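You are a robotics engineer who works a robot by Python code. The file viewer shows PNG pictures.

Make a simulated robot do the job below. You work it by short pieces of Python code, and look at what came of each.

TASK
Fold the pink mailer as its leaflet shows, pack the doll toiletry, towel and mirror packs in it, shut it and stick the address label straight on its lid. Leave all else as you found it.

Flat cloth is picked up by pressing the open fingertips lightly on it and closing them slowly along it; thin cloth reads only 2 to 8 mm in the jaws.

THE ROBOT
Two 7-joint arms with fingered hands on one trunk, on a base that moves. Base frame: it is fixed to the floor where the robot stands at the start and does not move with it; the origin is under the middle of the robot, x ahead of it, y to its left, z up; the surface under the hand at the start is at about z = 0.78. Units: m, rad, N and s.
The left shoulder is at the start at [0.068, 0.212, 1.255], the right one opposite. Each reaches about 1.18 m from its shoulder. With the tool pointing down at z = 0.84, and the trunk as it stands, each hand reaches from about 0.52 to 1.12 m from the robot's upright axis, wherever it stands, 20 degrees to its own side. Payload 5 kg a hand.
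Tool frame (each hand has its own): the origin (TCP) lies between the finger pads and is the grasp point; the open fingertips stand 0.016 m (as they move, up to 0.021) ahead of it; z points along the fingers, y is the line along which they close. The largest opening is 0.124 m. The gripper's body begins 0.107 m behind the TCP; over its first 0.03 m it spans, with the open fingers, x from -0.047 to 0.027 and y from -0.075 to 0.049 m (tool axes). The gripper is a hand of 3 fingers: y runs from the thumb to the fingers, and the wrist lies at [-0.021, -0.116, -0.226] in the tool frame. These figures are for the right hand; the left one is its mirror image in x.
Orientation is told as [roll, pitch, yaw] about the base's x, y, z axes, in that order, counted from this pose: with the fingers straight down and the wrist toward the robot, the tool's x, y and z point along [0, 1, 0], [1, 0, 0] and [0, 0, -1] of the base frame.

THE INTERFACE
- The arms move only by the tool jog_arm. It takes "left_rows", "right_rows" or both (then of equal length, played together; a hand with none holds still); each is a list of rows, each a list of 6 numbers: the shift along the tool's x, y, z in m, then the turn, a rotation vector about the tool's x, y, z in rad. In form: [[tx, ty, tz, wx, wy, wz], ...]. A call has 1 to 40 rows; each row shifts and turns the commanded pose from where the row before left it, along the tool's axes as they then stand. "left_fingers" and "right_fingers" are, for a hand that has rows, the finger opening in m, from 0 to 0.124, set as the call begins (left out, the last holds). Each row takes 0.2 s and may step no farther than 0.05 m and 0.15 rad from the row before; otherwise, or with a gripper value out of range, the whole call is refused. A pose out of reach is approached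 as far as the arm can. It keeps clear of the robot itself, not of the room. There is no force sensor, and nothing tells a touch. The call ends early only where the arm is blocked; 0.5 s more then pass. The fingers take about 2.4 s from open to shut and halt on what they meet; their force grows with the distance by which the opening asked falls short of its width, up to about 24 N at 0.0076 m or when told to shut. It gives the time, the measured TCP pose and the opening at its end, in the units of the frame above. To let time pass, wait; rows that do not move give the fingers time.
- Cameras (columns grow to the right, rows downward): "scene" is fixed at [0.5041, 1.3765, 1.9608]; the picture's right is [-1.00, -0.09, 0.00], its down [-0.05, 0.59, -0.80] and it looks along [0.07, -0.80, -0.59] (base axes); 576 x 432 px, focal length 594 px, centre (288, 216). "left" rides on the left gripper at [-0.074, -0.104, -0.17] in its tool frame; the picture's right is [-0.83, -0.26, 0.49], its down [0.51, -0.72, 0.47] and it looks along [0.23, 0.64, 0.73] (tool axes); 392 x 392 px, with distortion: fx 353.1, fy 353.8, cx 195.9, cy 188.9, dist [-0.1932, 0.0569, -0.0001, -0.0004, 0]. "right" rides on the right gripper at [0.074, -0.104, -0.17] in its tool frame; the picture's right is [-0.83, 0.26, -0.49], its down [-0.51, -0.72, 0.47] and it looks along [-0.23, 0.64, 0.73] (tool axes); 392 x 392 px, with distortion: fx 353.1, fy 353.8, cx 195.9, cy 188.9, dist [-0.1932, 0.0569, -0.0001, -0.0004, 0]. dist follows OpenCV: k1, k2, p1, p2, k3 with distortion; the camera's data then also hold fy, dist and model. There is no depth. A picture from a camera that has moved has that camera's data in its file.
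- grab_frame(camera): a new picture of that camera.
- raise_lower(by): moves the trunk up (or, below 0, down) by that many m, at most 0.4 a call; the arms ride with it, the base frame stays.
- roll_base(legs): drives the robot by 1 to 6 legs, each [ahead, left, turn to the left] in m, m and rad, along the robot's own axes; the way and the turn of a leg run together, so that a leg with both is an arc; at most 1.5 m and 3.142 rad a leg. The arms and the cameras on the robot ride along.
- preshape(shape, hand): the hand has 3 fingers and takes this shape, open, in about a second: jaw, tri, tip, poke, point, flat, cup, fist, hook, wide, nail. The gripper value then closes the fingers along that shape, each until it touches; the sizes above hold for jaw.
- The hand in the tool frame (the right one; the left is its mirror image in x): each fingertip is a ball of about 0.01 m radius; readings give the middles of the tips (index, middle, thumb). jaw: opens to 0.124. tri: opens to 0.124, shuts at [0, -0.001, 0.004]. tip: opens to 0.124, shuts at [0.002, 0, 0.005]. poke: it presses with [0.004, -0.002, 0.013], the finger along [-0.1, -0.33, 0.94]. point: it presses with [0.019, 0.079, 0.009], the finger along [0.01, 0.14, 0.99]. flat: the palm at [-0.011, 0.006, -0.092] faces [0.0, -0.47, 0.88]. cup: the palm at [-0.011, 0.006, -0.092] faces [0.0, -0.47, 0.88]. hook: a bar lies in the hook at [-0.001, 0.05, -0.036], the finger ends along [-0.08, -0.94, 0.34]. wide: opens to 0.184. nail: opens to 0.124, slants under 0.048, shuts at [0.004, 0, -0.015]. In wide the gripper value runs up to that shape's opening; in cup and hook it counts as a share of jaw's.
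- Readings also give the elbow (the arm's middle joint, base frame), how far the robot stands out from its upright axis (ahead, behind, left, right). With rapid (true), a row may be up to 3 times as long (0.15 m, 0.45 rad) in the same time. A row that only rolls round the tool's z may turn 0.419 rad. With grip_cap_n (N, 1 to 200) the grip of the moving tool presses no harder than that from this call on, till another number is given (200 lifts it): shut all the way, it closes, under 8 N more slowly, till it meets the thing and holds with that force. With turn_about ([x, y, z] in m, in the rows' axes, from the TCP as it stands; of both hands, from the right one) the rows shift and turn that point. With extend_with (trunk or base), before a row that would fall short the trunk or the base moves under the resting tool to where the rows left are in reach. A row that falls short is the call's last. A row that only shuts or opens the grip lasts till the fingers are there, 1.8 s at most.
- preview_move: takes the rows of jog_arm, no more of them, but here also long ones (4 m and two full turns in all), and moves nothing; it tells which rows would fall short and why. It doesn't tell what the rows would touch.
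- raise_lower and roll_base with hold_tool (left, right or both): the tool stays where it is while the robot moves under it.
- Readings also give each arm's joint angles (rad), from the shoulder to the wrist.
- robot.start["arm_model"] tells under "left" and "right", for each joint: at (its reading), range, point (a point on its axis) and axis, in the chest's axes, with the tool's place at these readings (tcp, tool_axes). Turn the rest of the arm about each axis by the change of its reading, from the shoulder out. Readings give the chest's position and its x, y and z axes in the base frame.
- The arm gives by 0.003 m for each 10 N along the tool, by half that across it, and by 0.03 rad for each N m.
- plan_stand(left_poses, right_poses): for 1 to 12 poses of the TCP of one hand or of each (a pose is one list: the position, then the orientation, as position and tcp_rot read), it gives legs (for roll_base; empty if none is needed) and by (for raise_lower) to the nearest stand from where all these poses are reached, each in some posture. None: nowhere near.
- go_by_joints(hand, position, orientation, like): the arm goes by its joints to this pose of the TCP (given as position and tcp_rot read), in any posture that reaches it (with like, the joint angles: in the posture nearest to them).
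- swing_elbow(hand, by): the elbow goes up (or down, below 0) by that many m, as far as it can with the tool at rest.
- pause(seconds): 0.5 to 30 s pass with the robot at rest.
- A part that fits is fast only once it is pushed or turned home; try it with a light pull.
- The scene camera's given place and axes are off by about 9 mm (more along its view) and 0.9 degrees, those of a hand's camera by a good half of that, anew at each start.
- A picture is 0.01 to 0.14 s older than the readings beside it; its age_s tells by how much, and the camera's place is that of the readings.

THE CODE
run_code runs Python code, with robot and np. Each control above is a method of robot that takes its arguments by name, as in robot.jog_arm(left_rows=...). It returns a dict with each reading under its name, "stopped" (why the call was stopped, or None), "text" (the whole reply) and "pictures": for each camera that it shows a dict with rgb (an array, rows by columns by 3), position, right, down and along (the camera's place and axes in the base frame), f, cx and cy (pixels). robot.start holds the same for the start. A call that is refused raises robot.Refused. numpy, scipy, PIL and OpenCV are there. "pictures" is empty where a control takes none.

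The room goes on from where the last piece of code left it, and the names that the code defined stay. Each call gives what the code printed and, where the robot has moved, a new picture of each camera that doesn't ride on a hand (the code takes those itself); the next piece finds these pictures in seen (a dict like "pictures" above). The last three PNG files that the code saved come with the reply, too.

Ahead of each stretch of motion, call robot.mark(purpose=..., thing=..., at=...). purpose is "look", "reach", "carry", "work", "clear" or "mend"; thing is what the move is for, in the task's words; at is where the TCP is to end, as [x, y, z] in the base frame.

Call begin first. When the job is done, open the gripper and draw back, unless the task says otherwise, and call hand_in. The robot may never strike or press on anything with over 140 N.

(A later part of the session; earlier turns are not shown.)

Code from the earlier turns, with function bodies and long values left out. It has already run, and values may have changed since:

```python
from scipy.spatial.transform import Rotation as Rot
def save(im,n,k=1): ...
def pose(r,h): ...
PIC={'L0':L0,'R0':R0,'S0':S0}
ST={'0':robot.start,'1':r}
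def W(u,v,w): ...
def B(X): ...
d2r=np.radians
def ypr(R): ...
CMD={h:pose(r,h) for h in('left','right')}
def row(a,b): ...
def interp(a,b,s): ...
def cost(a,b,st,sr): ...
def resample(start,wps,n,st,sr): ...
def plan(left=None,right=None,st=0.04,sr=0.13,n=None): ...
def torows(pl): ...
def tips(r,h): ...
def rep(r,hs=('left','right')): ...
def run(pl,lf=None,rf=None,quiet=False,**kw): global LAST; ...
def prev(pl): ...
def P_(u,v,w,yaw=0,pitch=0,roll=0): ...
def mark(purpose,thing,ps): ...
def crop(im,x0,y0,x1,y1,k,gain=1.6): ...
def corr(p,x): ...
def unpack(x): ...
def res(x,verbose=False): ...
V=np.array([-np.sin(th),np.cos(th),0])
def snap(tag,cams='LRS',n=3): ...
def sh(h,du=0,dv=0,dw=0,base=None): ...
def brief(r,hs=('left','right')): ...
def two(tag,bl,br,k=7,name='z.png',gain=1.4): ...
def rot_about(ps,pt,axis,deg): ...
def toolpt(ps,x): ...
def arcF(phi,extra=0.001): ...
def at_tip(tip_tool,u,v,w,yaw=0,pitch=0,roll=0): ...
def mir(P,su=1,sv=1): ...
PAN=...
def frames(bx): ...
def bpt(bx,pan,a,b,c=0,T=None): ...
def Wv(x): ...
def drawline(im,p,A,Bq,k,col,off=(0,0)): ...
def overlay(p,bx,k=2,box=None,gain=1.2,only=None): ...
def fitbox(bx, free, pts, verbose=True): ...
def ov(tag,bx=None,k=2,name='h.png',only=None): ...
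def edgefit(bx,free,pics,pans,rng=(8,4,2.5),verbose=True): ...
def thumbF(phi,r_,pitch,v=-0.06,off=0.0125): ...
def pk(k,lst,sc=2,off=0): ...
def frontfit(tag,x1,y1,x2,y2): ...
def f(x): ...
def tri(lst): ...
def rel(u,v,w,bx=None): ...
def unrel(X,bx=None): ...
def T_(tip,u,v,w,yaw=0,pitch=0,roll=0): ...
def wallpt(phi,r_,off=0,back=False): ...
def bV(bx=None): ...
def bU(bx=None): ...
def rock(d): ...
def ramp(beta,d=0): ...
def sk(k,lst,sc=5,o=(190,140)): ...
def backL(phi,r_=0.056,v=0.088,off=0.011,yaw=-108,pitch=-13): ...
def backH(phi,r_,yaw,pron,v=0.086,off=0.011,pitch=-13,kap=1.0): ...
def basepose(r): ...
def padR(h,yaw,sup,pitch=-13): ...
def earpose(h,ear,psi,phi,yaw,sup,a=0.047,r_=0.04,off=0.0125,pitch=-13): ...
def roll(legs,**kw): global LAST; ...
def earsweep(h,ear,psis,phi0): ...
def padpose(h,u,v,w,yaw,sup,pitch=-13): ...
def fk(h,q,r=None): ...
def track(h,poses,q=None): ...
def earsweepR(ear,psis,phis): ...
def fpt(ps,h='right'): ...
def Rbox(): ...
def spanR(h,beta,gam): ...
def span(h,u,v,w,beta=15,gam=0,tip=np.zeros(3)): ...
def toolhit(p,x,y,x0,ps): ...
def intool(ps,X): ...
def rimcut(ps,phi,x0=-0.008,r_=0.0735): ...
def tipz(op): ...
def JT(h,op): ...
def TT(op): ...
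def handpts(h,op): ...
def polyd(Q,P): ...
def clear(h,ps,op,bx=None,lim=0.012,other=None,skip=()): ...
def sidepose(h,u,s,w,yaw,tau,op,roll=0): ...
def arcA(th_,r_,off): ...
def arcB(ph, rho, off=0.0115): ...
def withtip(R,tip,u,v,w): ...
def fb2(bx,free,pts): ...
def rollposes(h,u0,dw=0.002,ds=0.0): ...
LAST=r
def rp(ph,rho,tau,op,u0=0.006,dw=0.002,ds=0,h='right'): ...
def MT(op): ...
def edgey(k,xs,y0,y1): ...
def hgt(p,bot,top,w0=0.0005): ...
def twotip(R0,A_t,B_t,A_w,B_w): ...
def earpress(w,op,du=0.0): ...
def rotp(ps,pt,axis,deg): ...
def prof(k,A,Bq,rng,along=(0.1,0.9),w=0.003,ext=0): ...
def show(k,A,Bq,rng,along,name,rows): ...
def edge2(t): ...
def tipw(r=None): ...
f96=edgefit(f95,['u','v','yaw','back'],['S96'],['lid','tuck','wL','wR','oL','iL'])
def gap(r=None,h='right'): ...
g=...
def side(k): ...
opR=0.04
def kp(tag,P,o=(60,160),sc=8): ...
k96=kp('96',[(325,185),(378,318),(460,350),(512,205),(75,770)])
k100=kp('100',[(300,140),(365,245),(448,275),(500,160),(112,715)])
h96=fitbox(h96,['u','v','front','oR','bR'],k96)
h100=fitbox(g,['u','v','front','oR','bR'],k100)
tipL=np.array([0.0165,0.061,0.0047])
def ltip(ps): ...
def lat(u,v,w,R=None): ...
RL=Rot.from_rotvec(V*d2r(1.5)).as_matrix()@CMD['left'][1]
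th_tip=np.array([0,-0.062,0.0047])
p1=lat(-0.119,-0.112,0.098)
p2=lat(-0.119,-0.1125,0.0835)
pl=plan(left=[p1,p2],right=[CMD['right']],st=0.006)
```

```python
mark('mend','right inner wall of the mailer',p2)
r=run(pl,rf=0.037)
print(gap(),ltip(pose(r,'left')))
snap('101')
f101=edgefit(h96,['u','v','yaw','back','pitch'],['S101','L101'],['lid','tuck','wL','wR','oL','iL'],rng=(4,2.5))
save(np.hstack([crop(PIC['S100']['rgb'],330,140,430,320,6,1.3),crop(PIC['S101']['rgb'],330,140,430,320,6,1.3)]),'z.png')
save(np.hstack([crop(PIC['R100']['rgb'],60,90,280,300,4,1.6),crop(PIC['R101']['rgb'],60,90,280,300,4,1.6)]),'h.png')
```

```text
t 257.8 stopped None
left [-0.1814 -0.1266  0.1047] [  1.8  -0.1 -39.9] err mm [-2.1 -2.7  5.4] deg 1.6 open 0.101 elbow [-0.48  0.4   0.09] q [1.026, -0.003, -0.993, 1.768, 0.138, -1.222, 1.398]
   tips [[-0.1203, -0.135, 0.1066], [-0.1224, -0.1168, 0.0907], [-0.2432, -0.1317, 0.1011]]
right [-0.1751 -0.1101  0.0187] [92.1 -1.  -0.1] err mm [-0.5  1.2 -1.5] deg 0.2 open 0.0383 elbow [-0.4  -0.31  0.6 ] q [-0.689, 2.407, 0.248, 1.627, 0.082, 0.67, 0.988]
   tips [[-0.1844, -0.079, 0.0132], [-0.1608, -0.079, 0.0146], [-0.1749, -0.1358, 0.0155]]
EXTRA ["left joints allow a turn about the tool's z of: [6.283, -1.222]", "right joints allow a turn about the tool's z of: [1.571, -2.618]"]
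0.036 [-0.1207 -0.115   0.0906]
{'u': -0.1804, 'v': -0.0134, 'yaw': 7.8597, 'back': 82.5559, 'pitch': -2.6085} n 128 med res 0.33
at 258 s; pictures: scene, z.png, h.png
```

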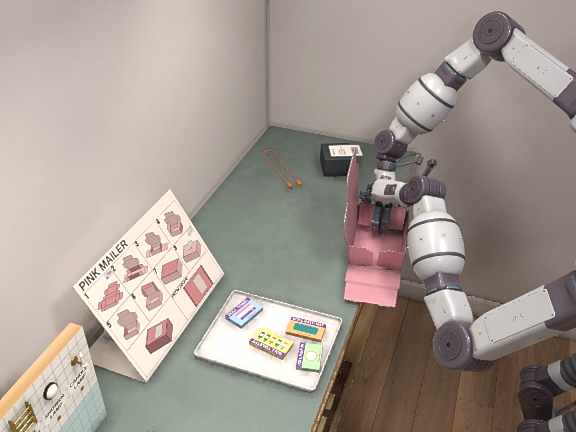

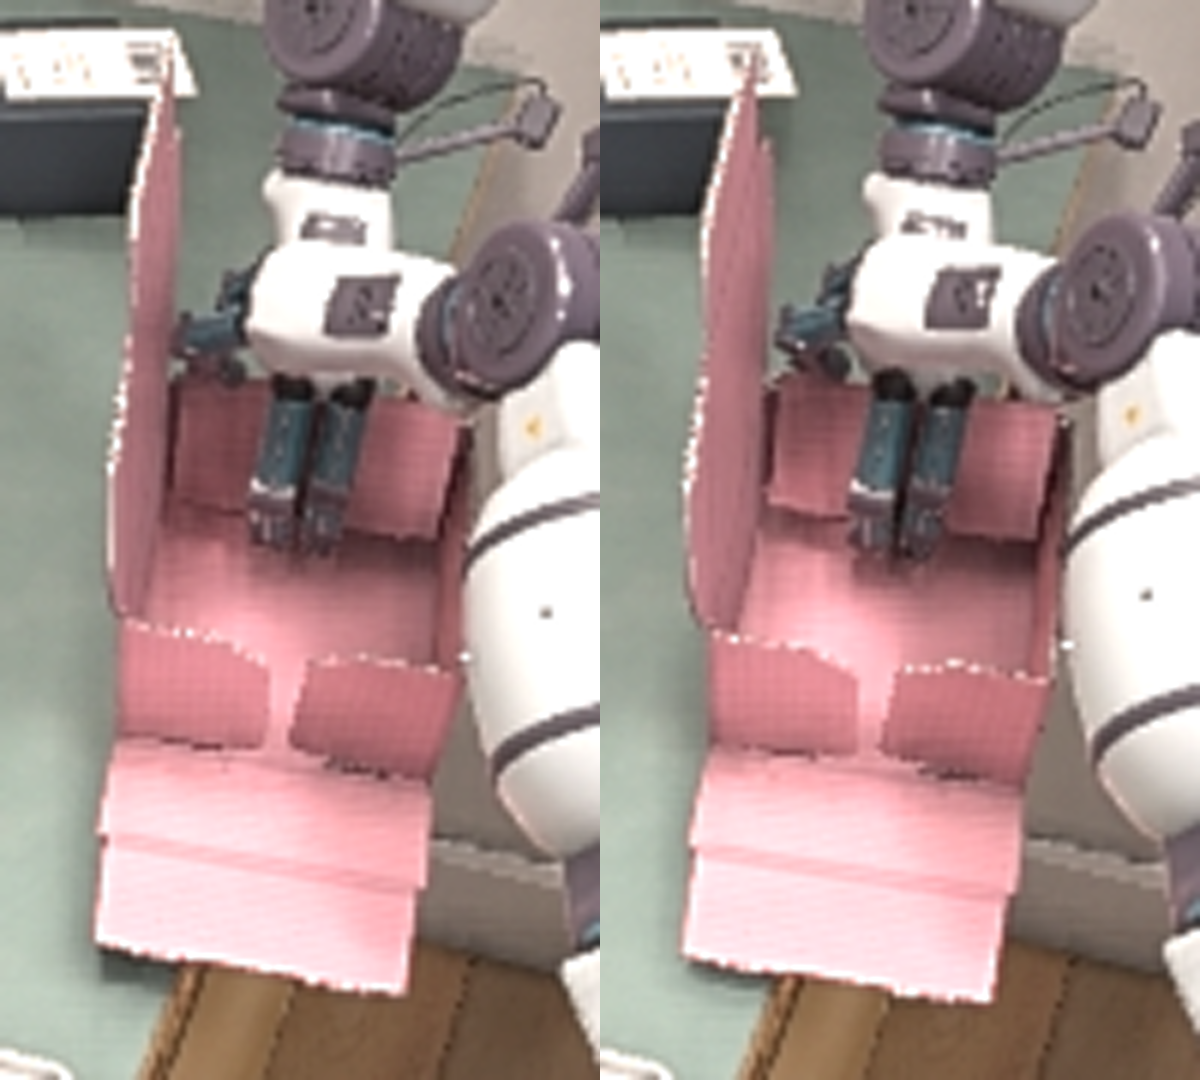

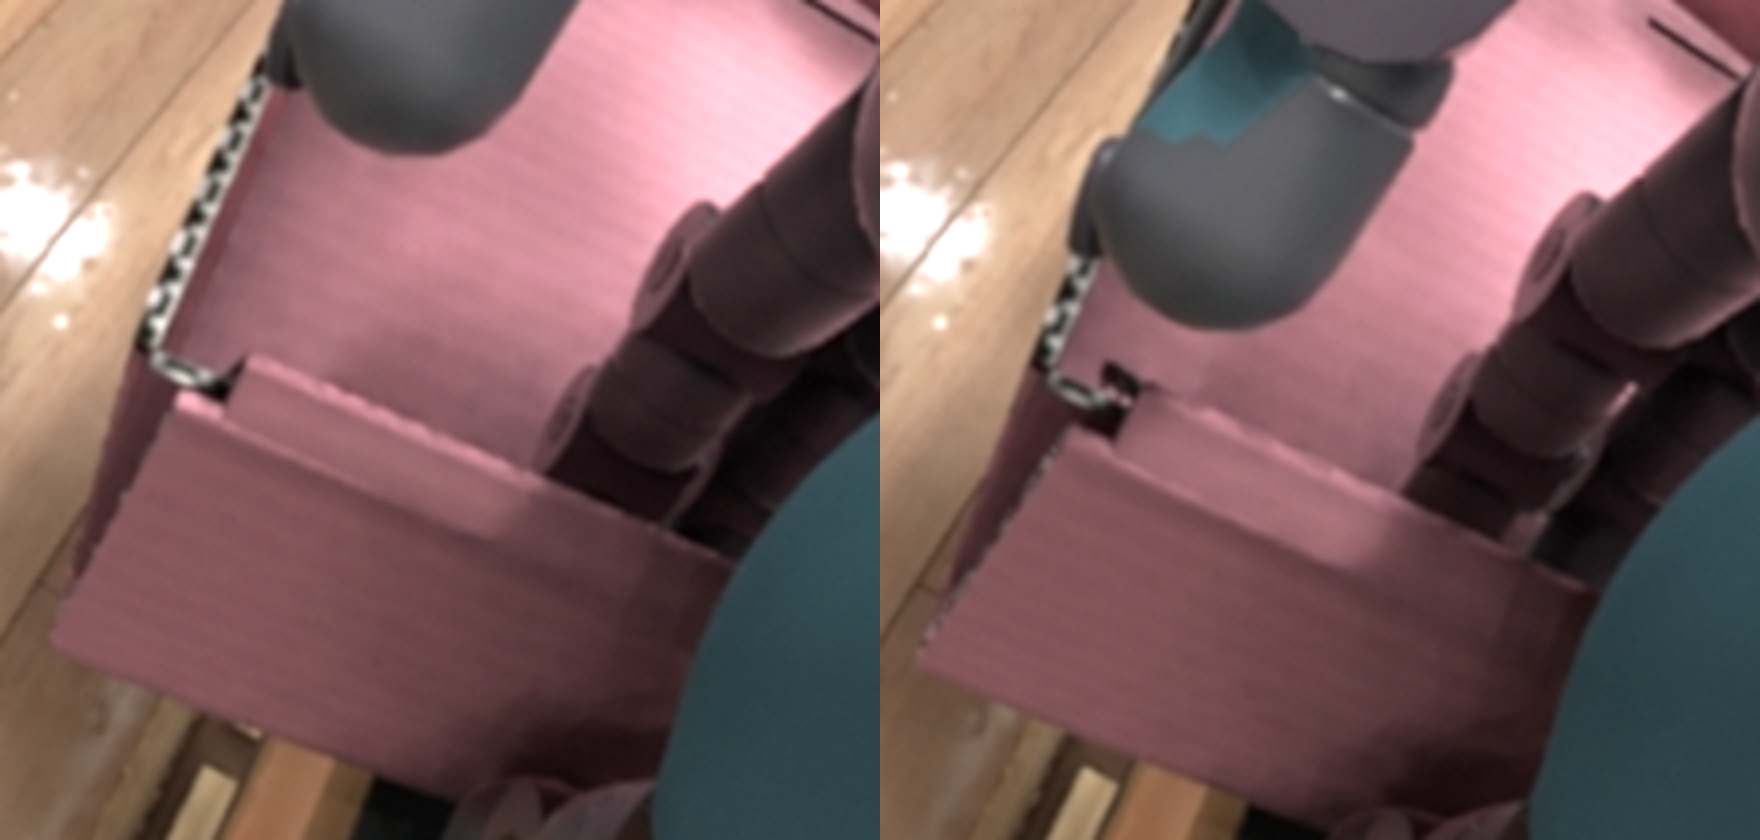

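```python
save(np.hstack([crop(PIC['R101']['rgb'],60,160,160,270,8,1.6),crop(PIC['R93']['rgb'],60,130,160,240,8,1.6)]),'h.png')
save(np.hstack([crop(PIC['S101']['rgb'],352,185,392,215,20,1.5),crop(PIC['S93']['rgb'],352,190,392,220,20,1.5)]),'z.png')
f101b=edgefit(dict(h96,pitch=0),['u','v','yaw','back'],['S101','L101'],['lid','tuck','wL','wR','oL','iL'],rng=(4,2.5))
f101c=edgefit(dict(f101b),['u','v','yaw','back','roll','w'],['S101','L101'],['lid','tuck','wL','wR','oL','iL'],rng=(4,2.5))
ov('101',f101b,name='l.png')
```

```text
{'u': -0.1804, 'v': -0.0128, 'yaw': 7.9346, 'back': 85.1907} n 128 med res 0.55
{'u': -0.1814, 'v': -0.0096, 'yaw': 7.7954, 'back': 85.0881, 'roll': 0.8297, 'w': 0.0024} n 126 med res 0.32
at 258 s; pictures: h.png, z.png, l.png
```

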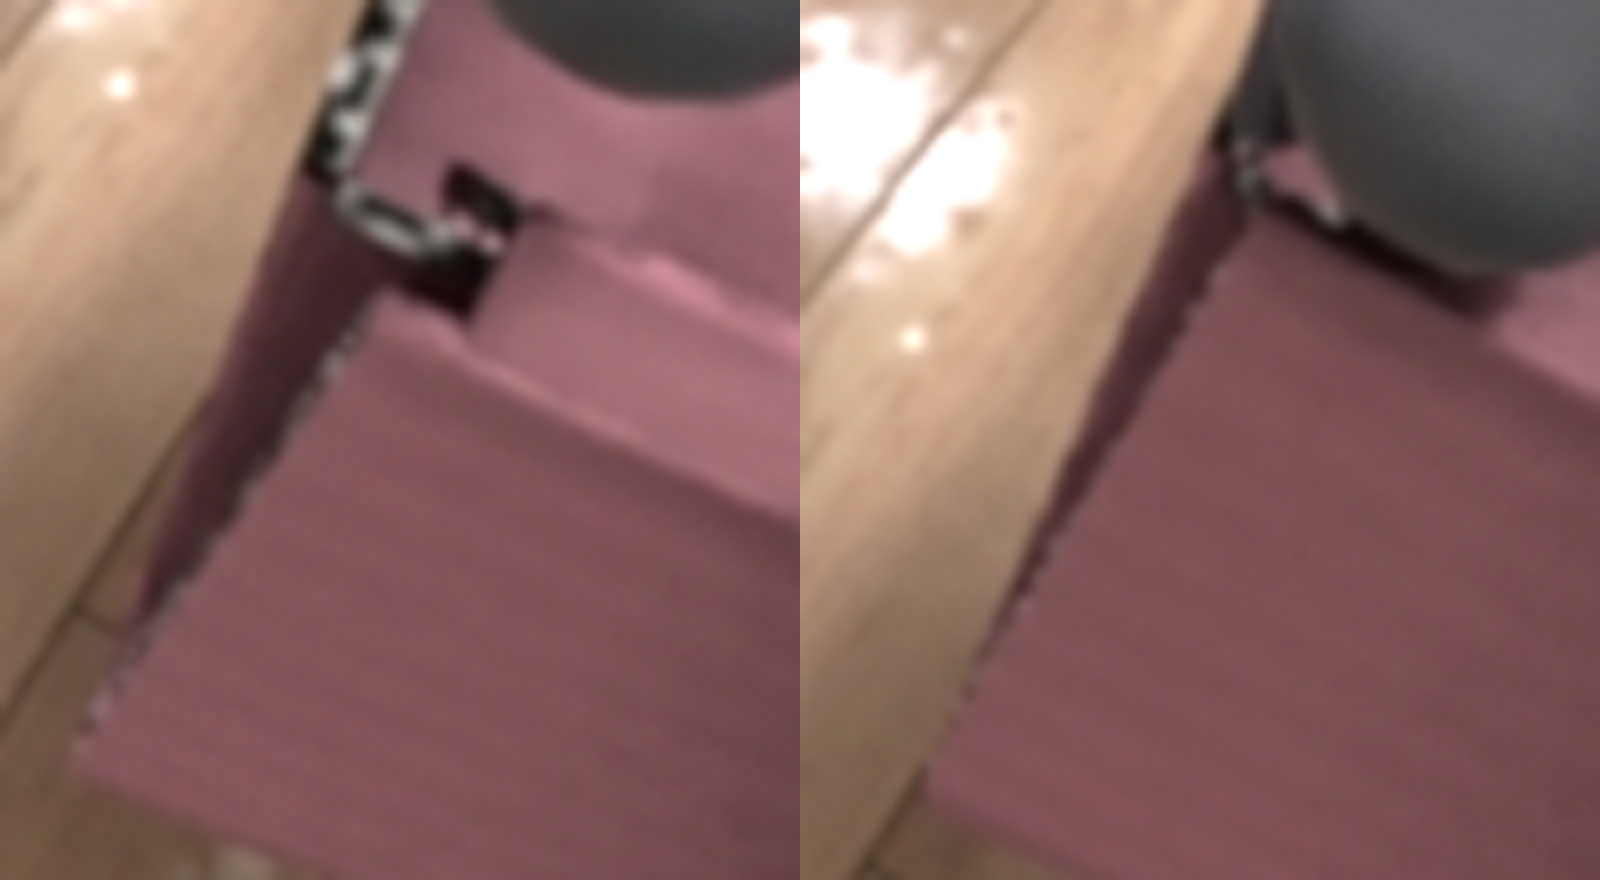

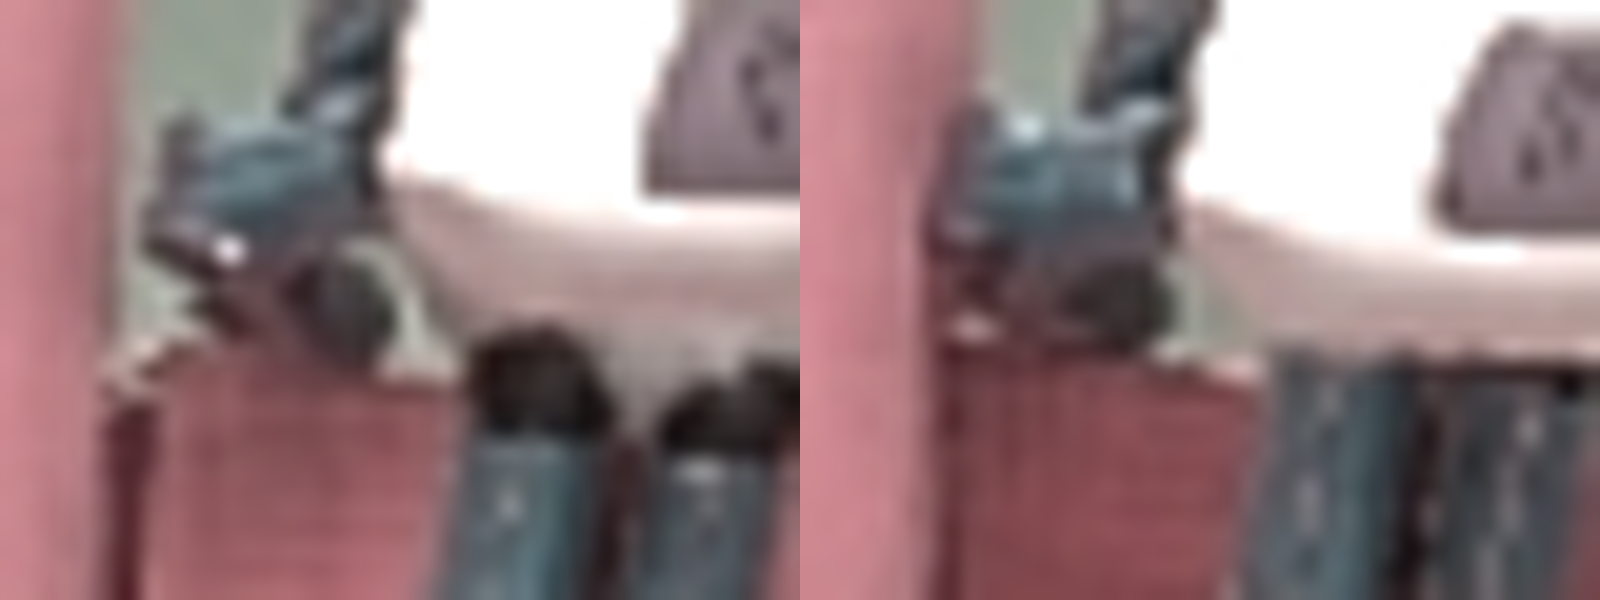

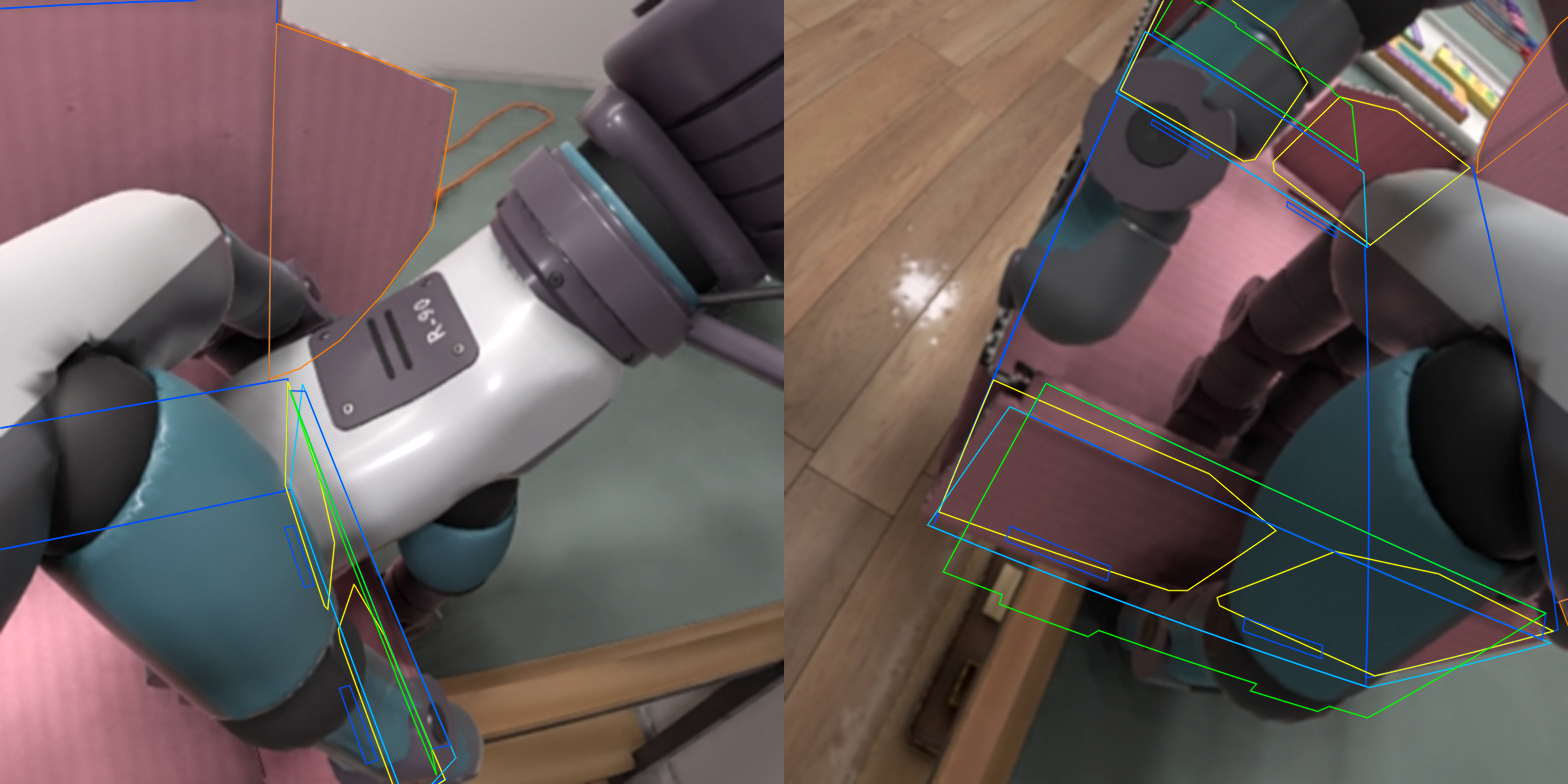

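```python
q1=lat(-0.119,-0.116,0.095); q2=lat(-0.119,-0.1205,0.092); q3=lat(-0.1185,-0.1185,0.074)
mark('mend','right inner wall of the mailer',q3)
print(clear('left',q2,0.102,f101c,other=(CMD['right'],0.04),skip=('iR','oR','eFR','eBR')),clear('left',lat(-0.119,-0.1205,0.085),0.102,f101c,other=(CMD['right'],0.04),skip=('iR','oR','eFR','eBR')))
pl={'left':[q1,q2,q2]+resample(q2,[q3],3,0.04,0.13)}
r=run(pl)
print(gap(),ltip(pose(r,'left')))
snap('102')
f102=edgefit(f101b,['u','v','yaw','back'],['S102','L102'],['lid','tuck','wL','wR','oL','iL'],rng=(6,4,2.5))
save(np.hstack([crop(PIC['S101']['rgb'],330,140,430,320,6,1.3),crop(PIC['S102']['rgb'],330,140,430,320,6,1.3)]),'z.png')
save(np.hstack([crop(PIC['R101']['rgb'],60,90,280,300,4,1.6),crop(PIC['R102']['rgb'],60,90,280,300,4,1.6)]),'h.png')
```

```text
midT-bR:5 mid-OTHERpalm:11 midT-bR:-2 mid-OTHERpalm:9
t 259.6 stopped None
left [-0.18   -0.1307  0.1005] [  2.2  -1.3 -39.9] err mm [-1.2 -0.9 10.7] deg 2.8 open 0.1015 elbow [-0.49  0.39  0.08] q [1.014, -0.014, -0.998, 1.756, 0.103, -1.204, 1.4]
   tips [[-0.1189, -0.1388, 0.1036], [-0.1178, -0.1207, 0.0915], [-0.2416, -0.1362, 0.0957]]
EXTRA ["left joints allow a turn about the tool's z of: [6.283, -1.396]"]
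0.0377 [-0.1191 -0.1188  0.0876]
{'u': -0.1734, 'v': -0.0413, 'yaw': 7.8573, 'back': 85.6169} n 118 med res 0.68
at 260 s; pictures: scene, z.png, h.png
```

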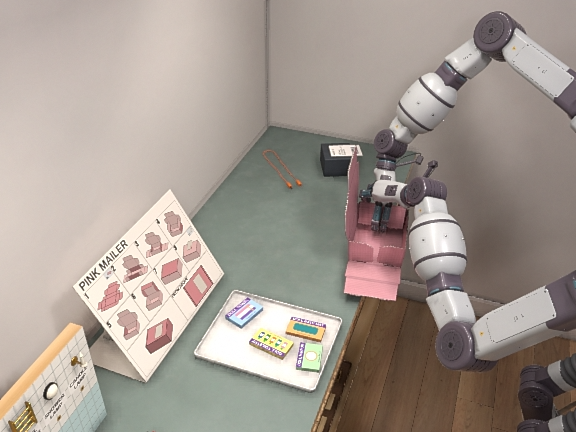

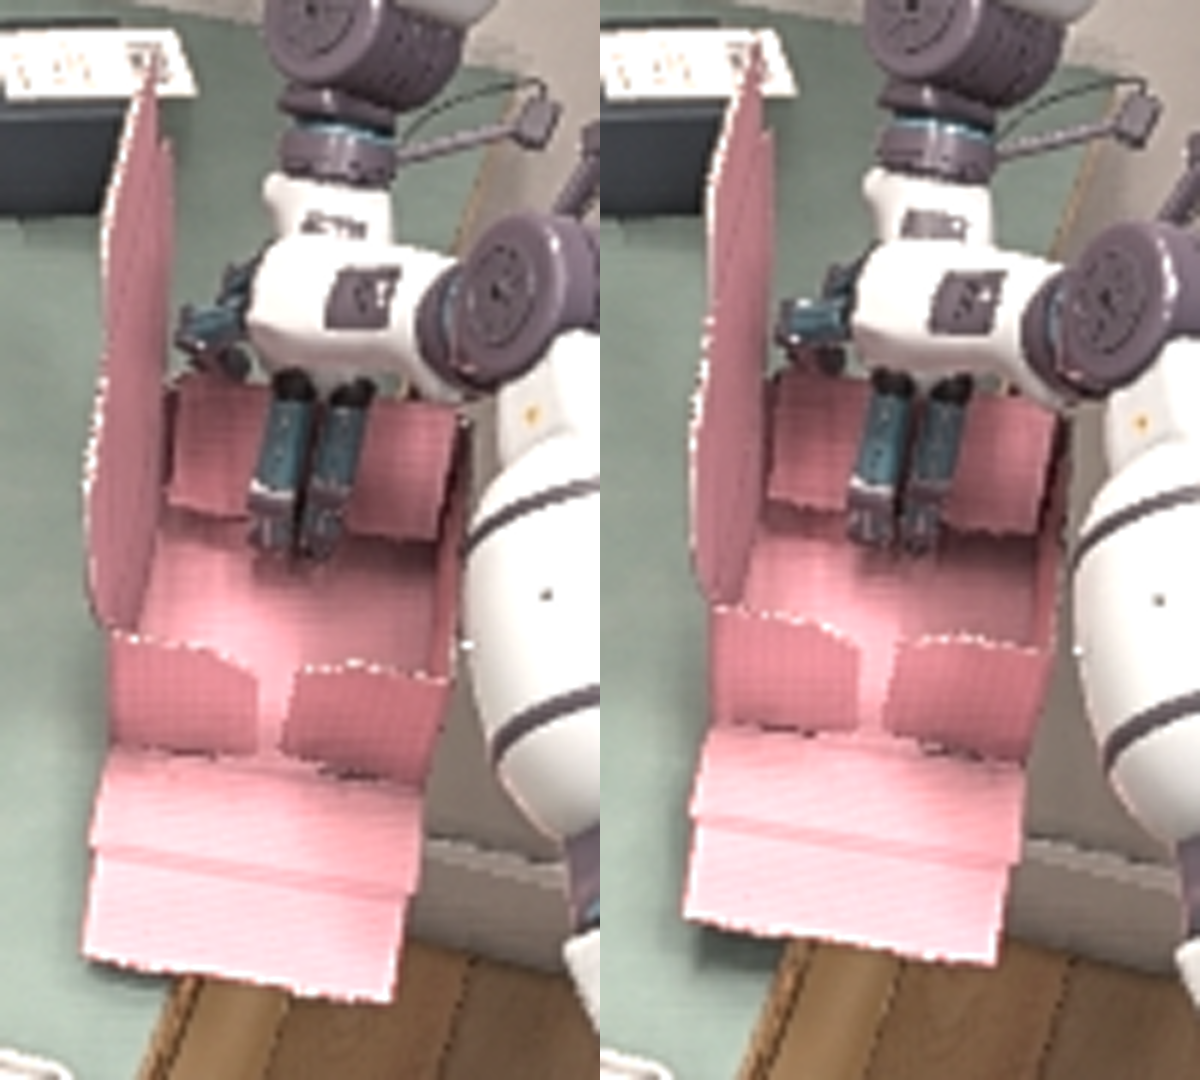

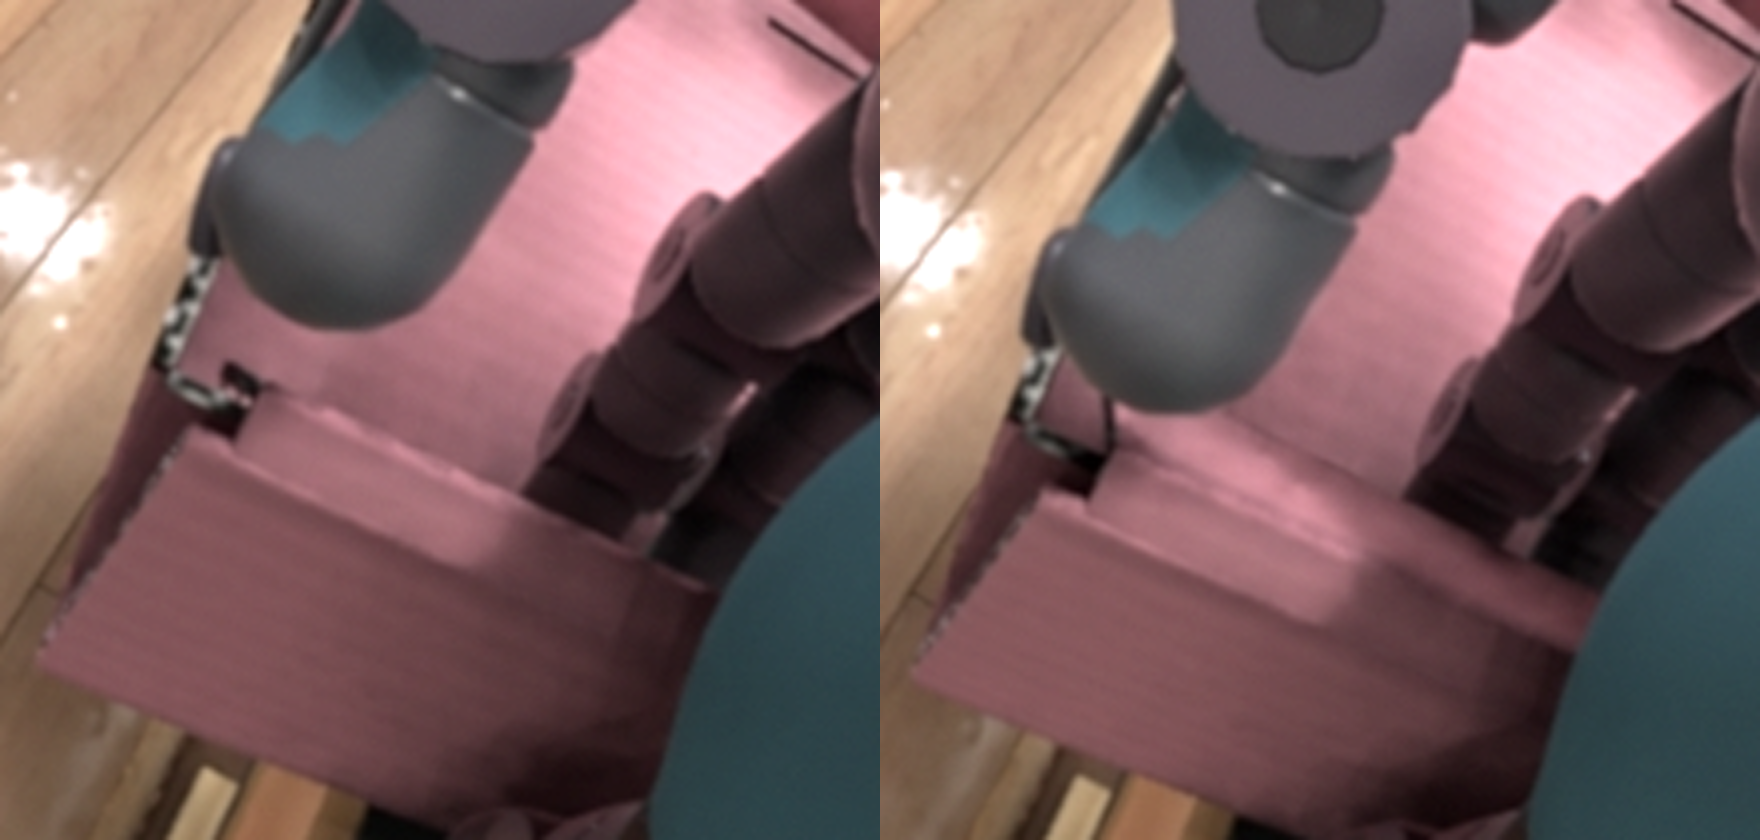

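```python
g=dict(f101c); g.update(roll=4,w=0.008,v=-0.010)
g=edgefit(g,['u','v','yaw','back','roll','w'],['S102','L102'],['lid','tuck','wL','wR','oL','iL'],rng=(4,2.5))
rep(LAST,('left','right'))
save(np.hstack([crop(PIC['R102']['rgb'],60,170,160,280,8,1.6),crop(PIC['R102']['rgb'],292,200,392,310,8,1.6)]),'h.png')
save(np.hstack([crop(PIC['S102']['rgb'],352,185,392,215,20,1.5),crop(PIC['S101']['rgb'],352,185,392,215,20,1.5)]),'z.png')
save(np.hstack([crop(PIC['L102']['rgb'],0,0,392,392,2,1.6),crop(PIC['R102']['rgb'],0,0,392,392,2,1.6)]),'l.png')
```

```text
{'u': -0.1798, 'v': -0.0112, 'yaw': 7.7458, 'back': 85.4662, 'roll': 3.8091, 'w': 0.0101} n 117 med res 0.33
t 259.6 stopped None
left [-0.18   -0.1307  0.1005] [  2.2  -1.3 -39.9] err mm [-1.2 -0.9 10.7] deg 2.8 open 0.1015 elbow [-0.49  0.39  0.08] q [1.014, -0.014, -0.998, 1.756, 0.103, -1.204, 1.4]
   tips [[-0.1189, -0.1388, 0.1036], [-0.1178, -0.1207, 0.0915], [-0.2416, -0.1362, 0.0957]]
right [-0.1745 -0.1099  0.0207] [91.8 -1.4 -0.1] err mm [0.1 1.4 0.5] deg 0.4 open 0.038 elbow [-0.4  -0.31  0.6 ] q [-0.691, 2.403, 0.251, 1.623, 0.084, 0.679, 0.986]
   tips [[-0.1834, -0.0808, 0.0171], [-0.1589, -0.0793, 0.0159], [-0.1718, -0.1392, 0.0164]]
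EXTRA ["left joints allow a turn about the tool's z of: [6.283, -1.396]"]
at 260 s; pictures: h.png, z.png, l.png
```

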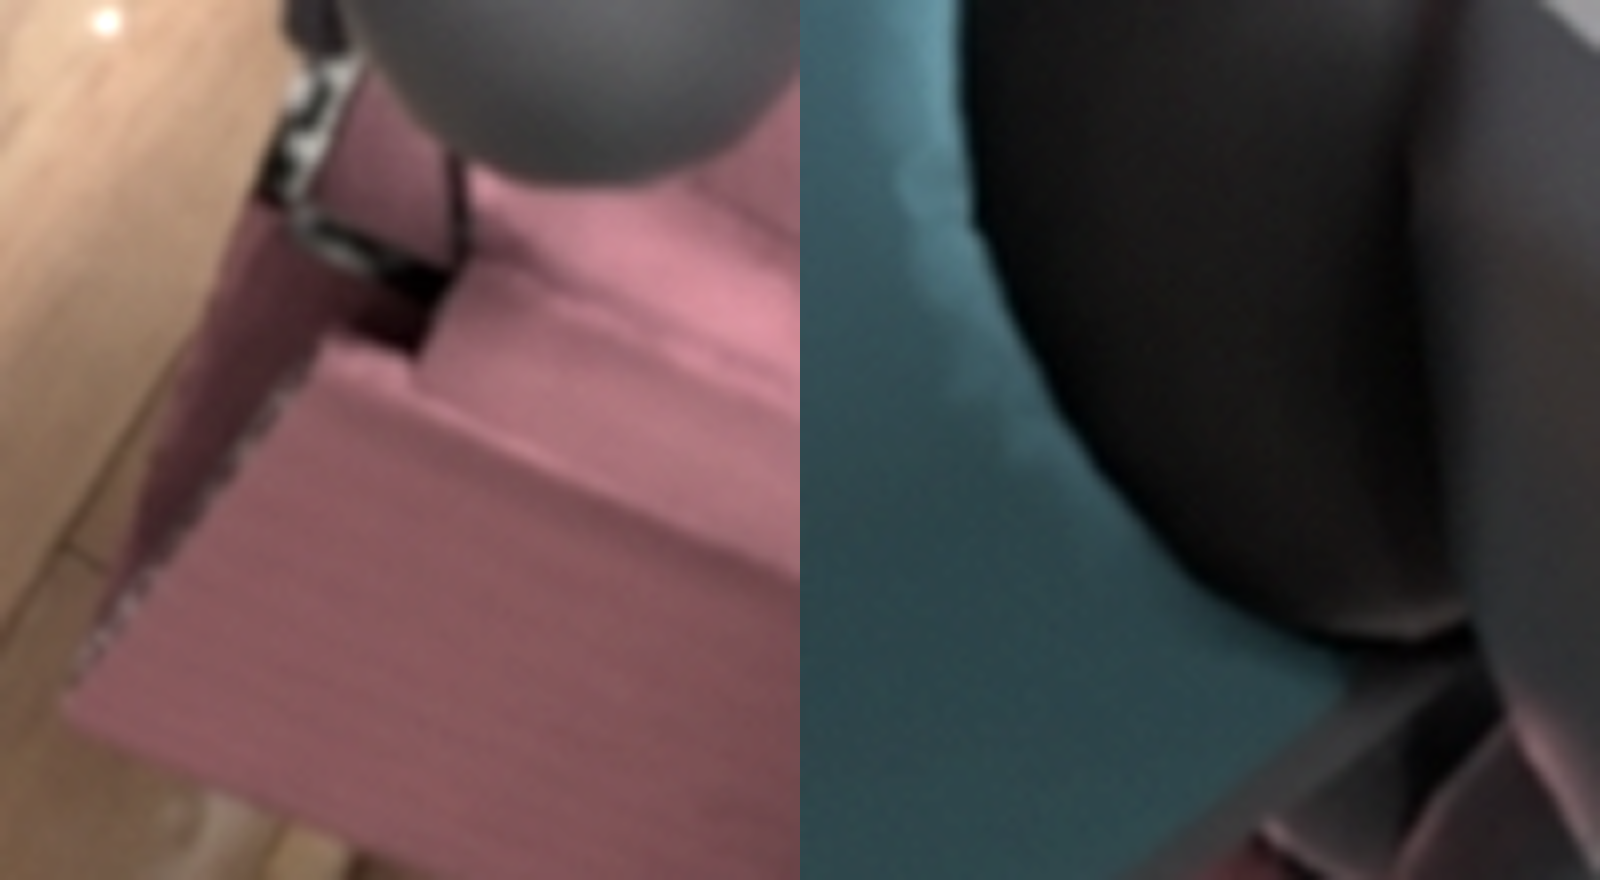

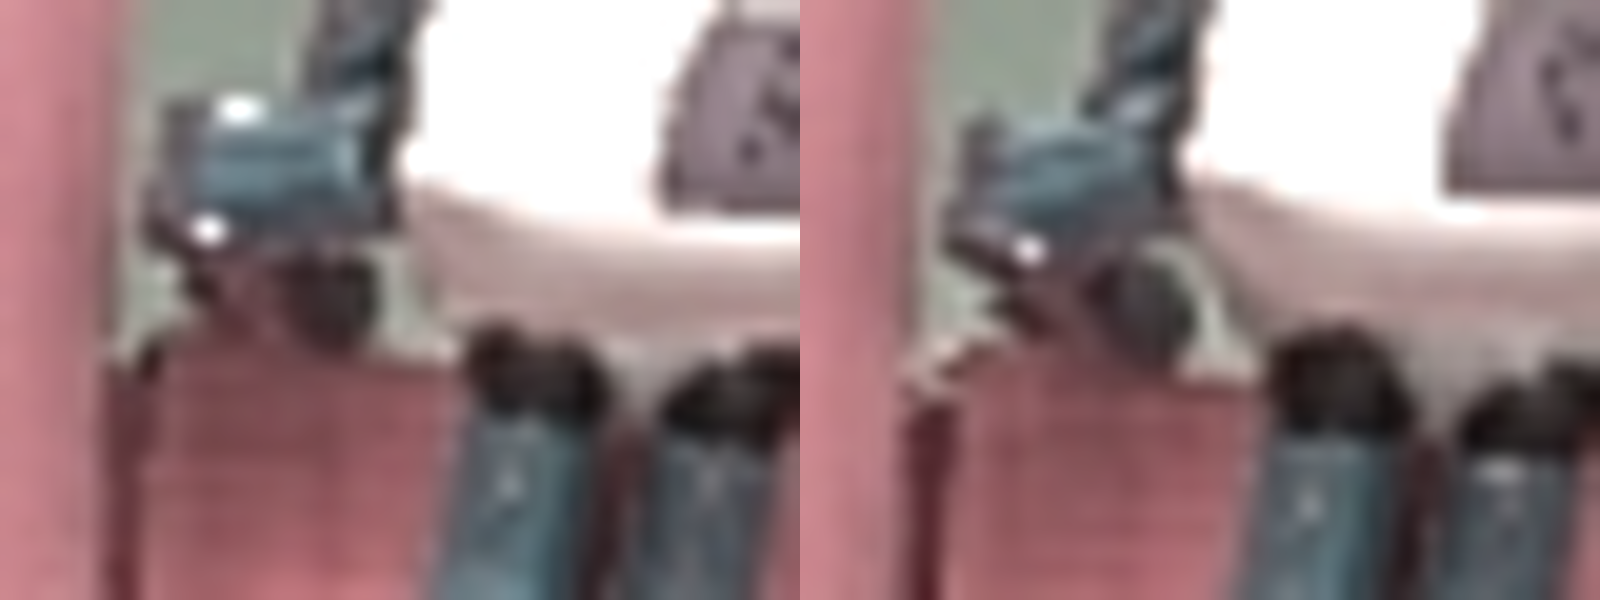

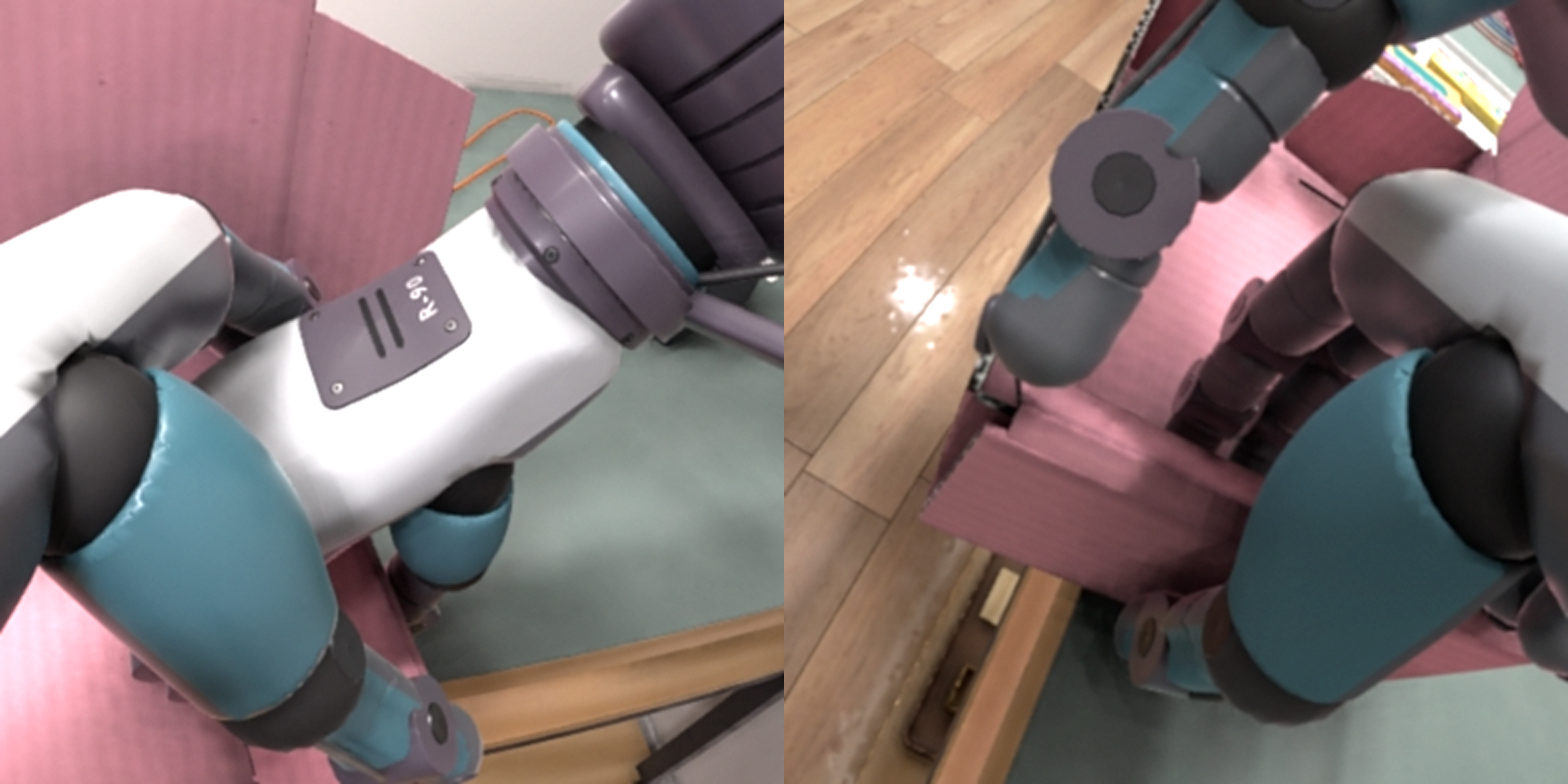

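```python
tags=[t for t in ST if t.isdigit() and 70<=int(t)<=92]
print([(t,ST[t]['t'],gap(ST[t])) for t in tags])
import cv2
def sheet(keys,k=1,ncol=5,gain=1.4):
    ims=[]
    for kk in keys:
        im=np.ascontiguousarray(crop(PIC[kk]['rgb'],0,0,392,392,k,gain)); cv2.putText(im,kk,(5,20),0,0.7,(255,255,0),2); ims.append(im)
    while len(ims)%ncol: ims.append(np.zeros_like(ims[0]))
    return np.vstack([np.hstack(ims[i:i+ncol]) for i in range(0,len(ims),ncol)])
save(sheet(['L'+t for t in tags if 'L'+t in PIC][-20:]),'h.png')
save(sheet(['R'+t for t in tags if 'R'+t in PIC][-20:]),'z.png')
```

```text
[('70', 204.6, np.float64(0.0419)), ('71', 205.8, np.float64(0.0217)), ('72', 208.6, np.float64(0.0068)), ('73', 209.5, np.float64(0.0036)), ('74', 209.5, np.float64(0.0036)), ('75', 211.3, np.float64(0.0142)), ('76', 212.3, np.float64(0.0093)), ('77', 212.3, np.float64(0.0093)), ('78', 218.0, np.float64(0.0043)), ('79', 219.1, np.float64(0.0043)), ('80', 220.3, np.float64(0.0038)), ('81', 222.4, np.float64(0.0163)), ('82', 224.7, np.float64(0.0163)), ('83', 226.0, np.float64(0.0163)), ('84', 228.0, np.float64(0.0165)), ('85', 229.9, np.float64(0.0061)), ('86', 234.0, np.float64(0.0042)), ('87', 235.3, np.float64(0.0042)), ('88', 236.5, np.float64(0.0042)), ('89', 238.2, np.float64(0.0027)), ('90', 239.4, np.float64(0.0013)), ('91', 241.1, np.float64(0.0061)), ('92', 241.1, np.float64(0.0061))]
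at 260 s; pictures: h.png, z.png
```

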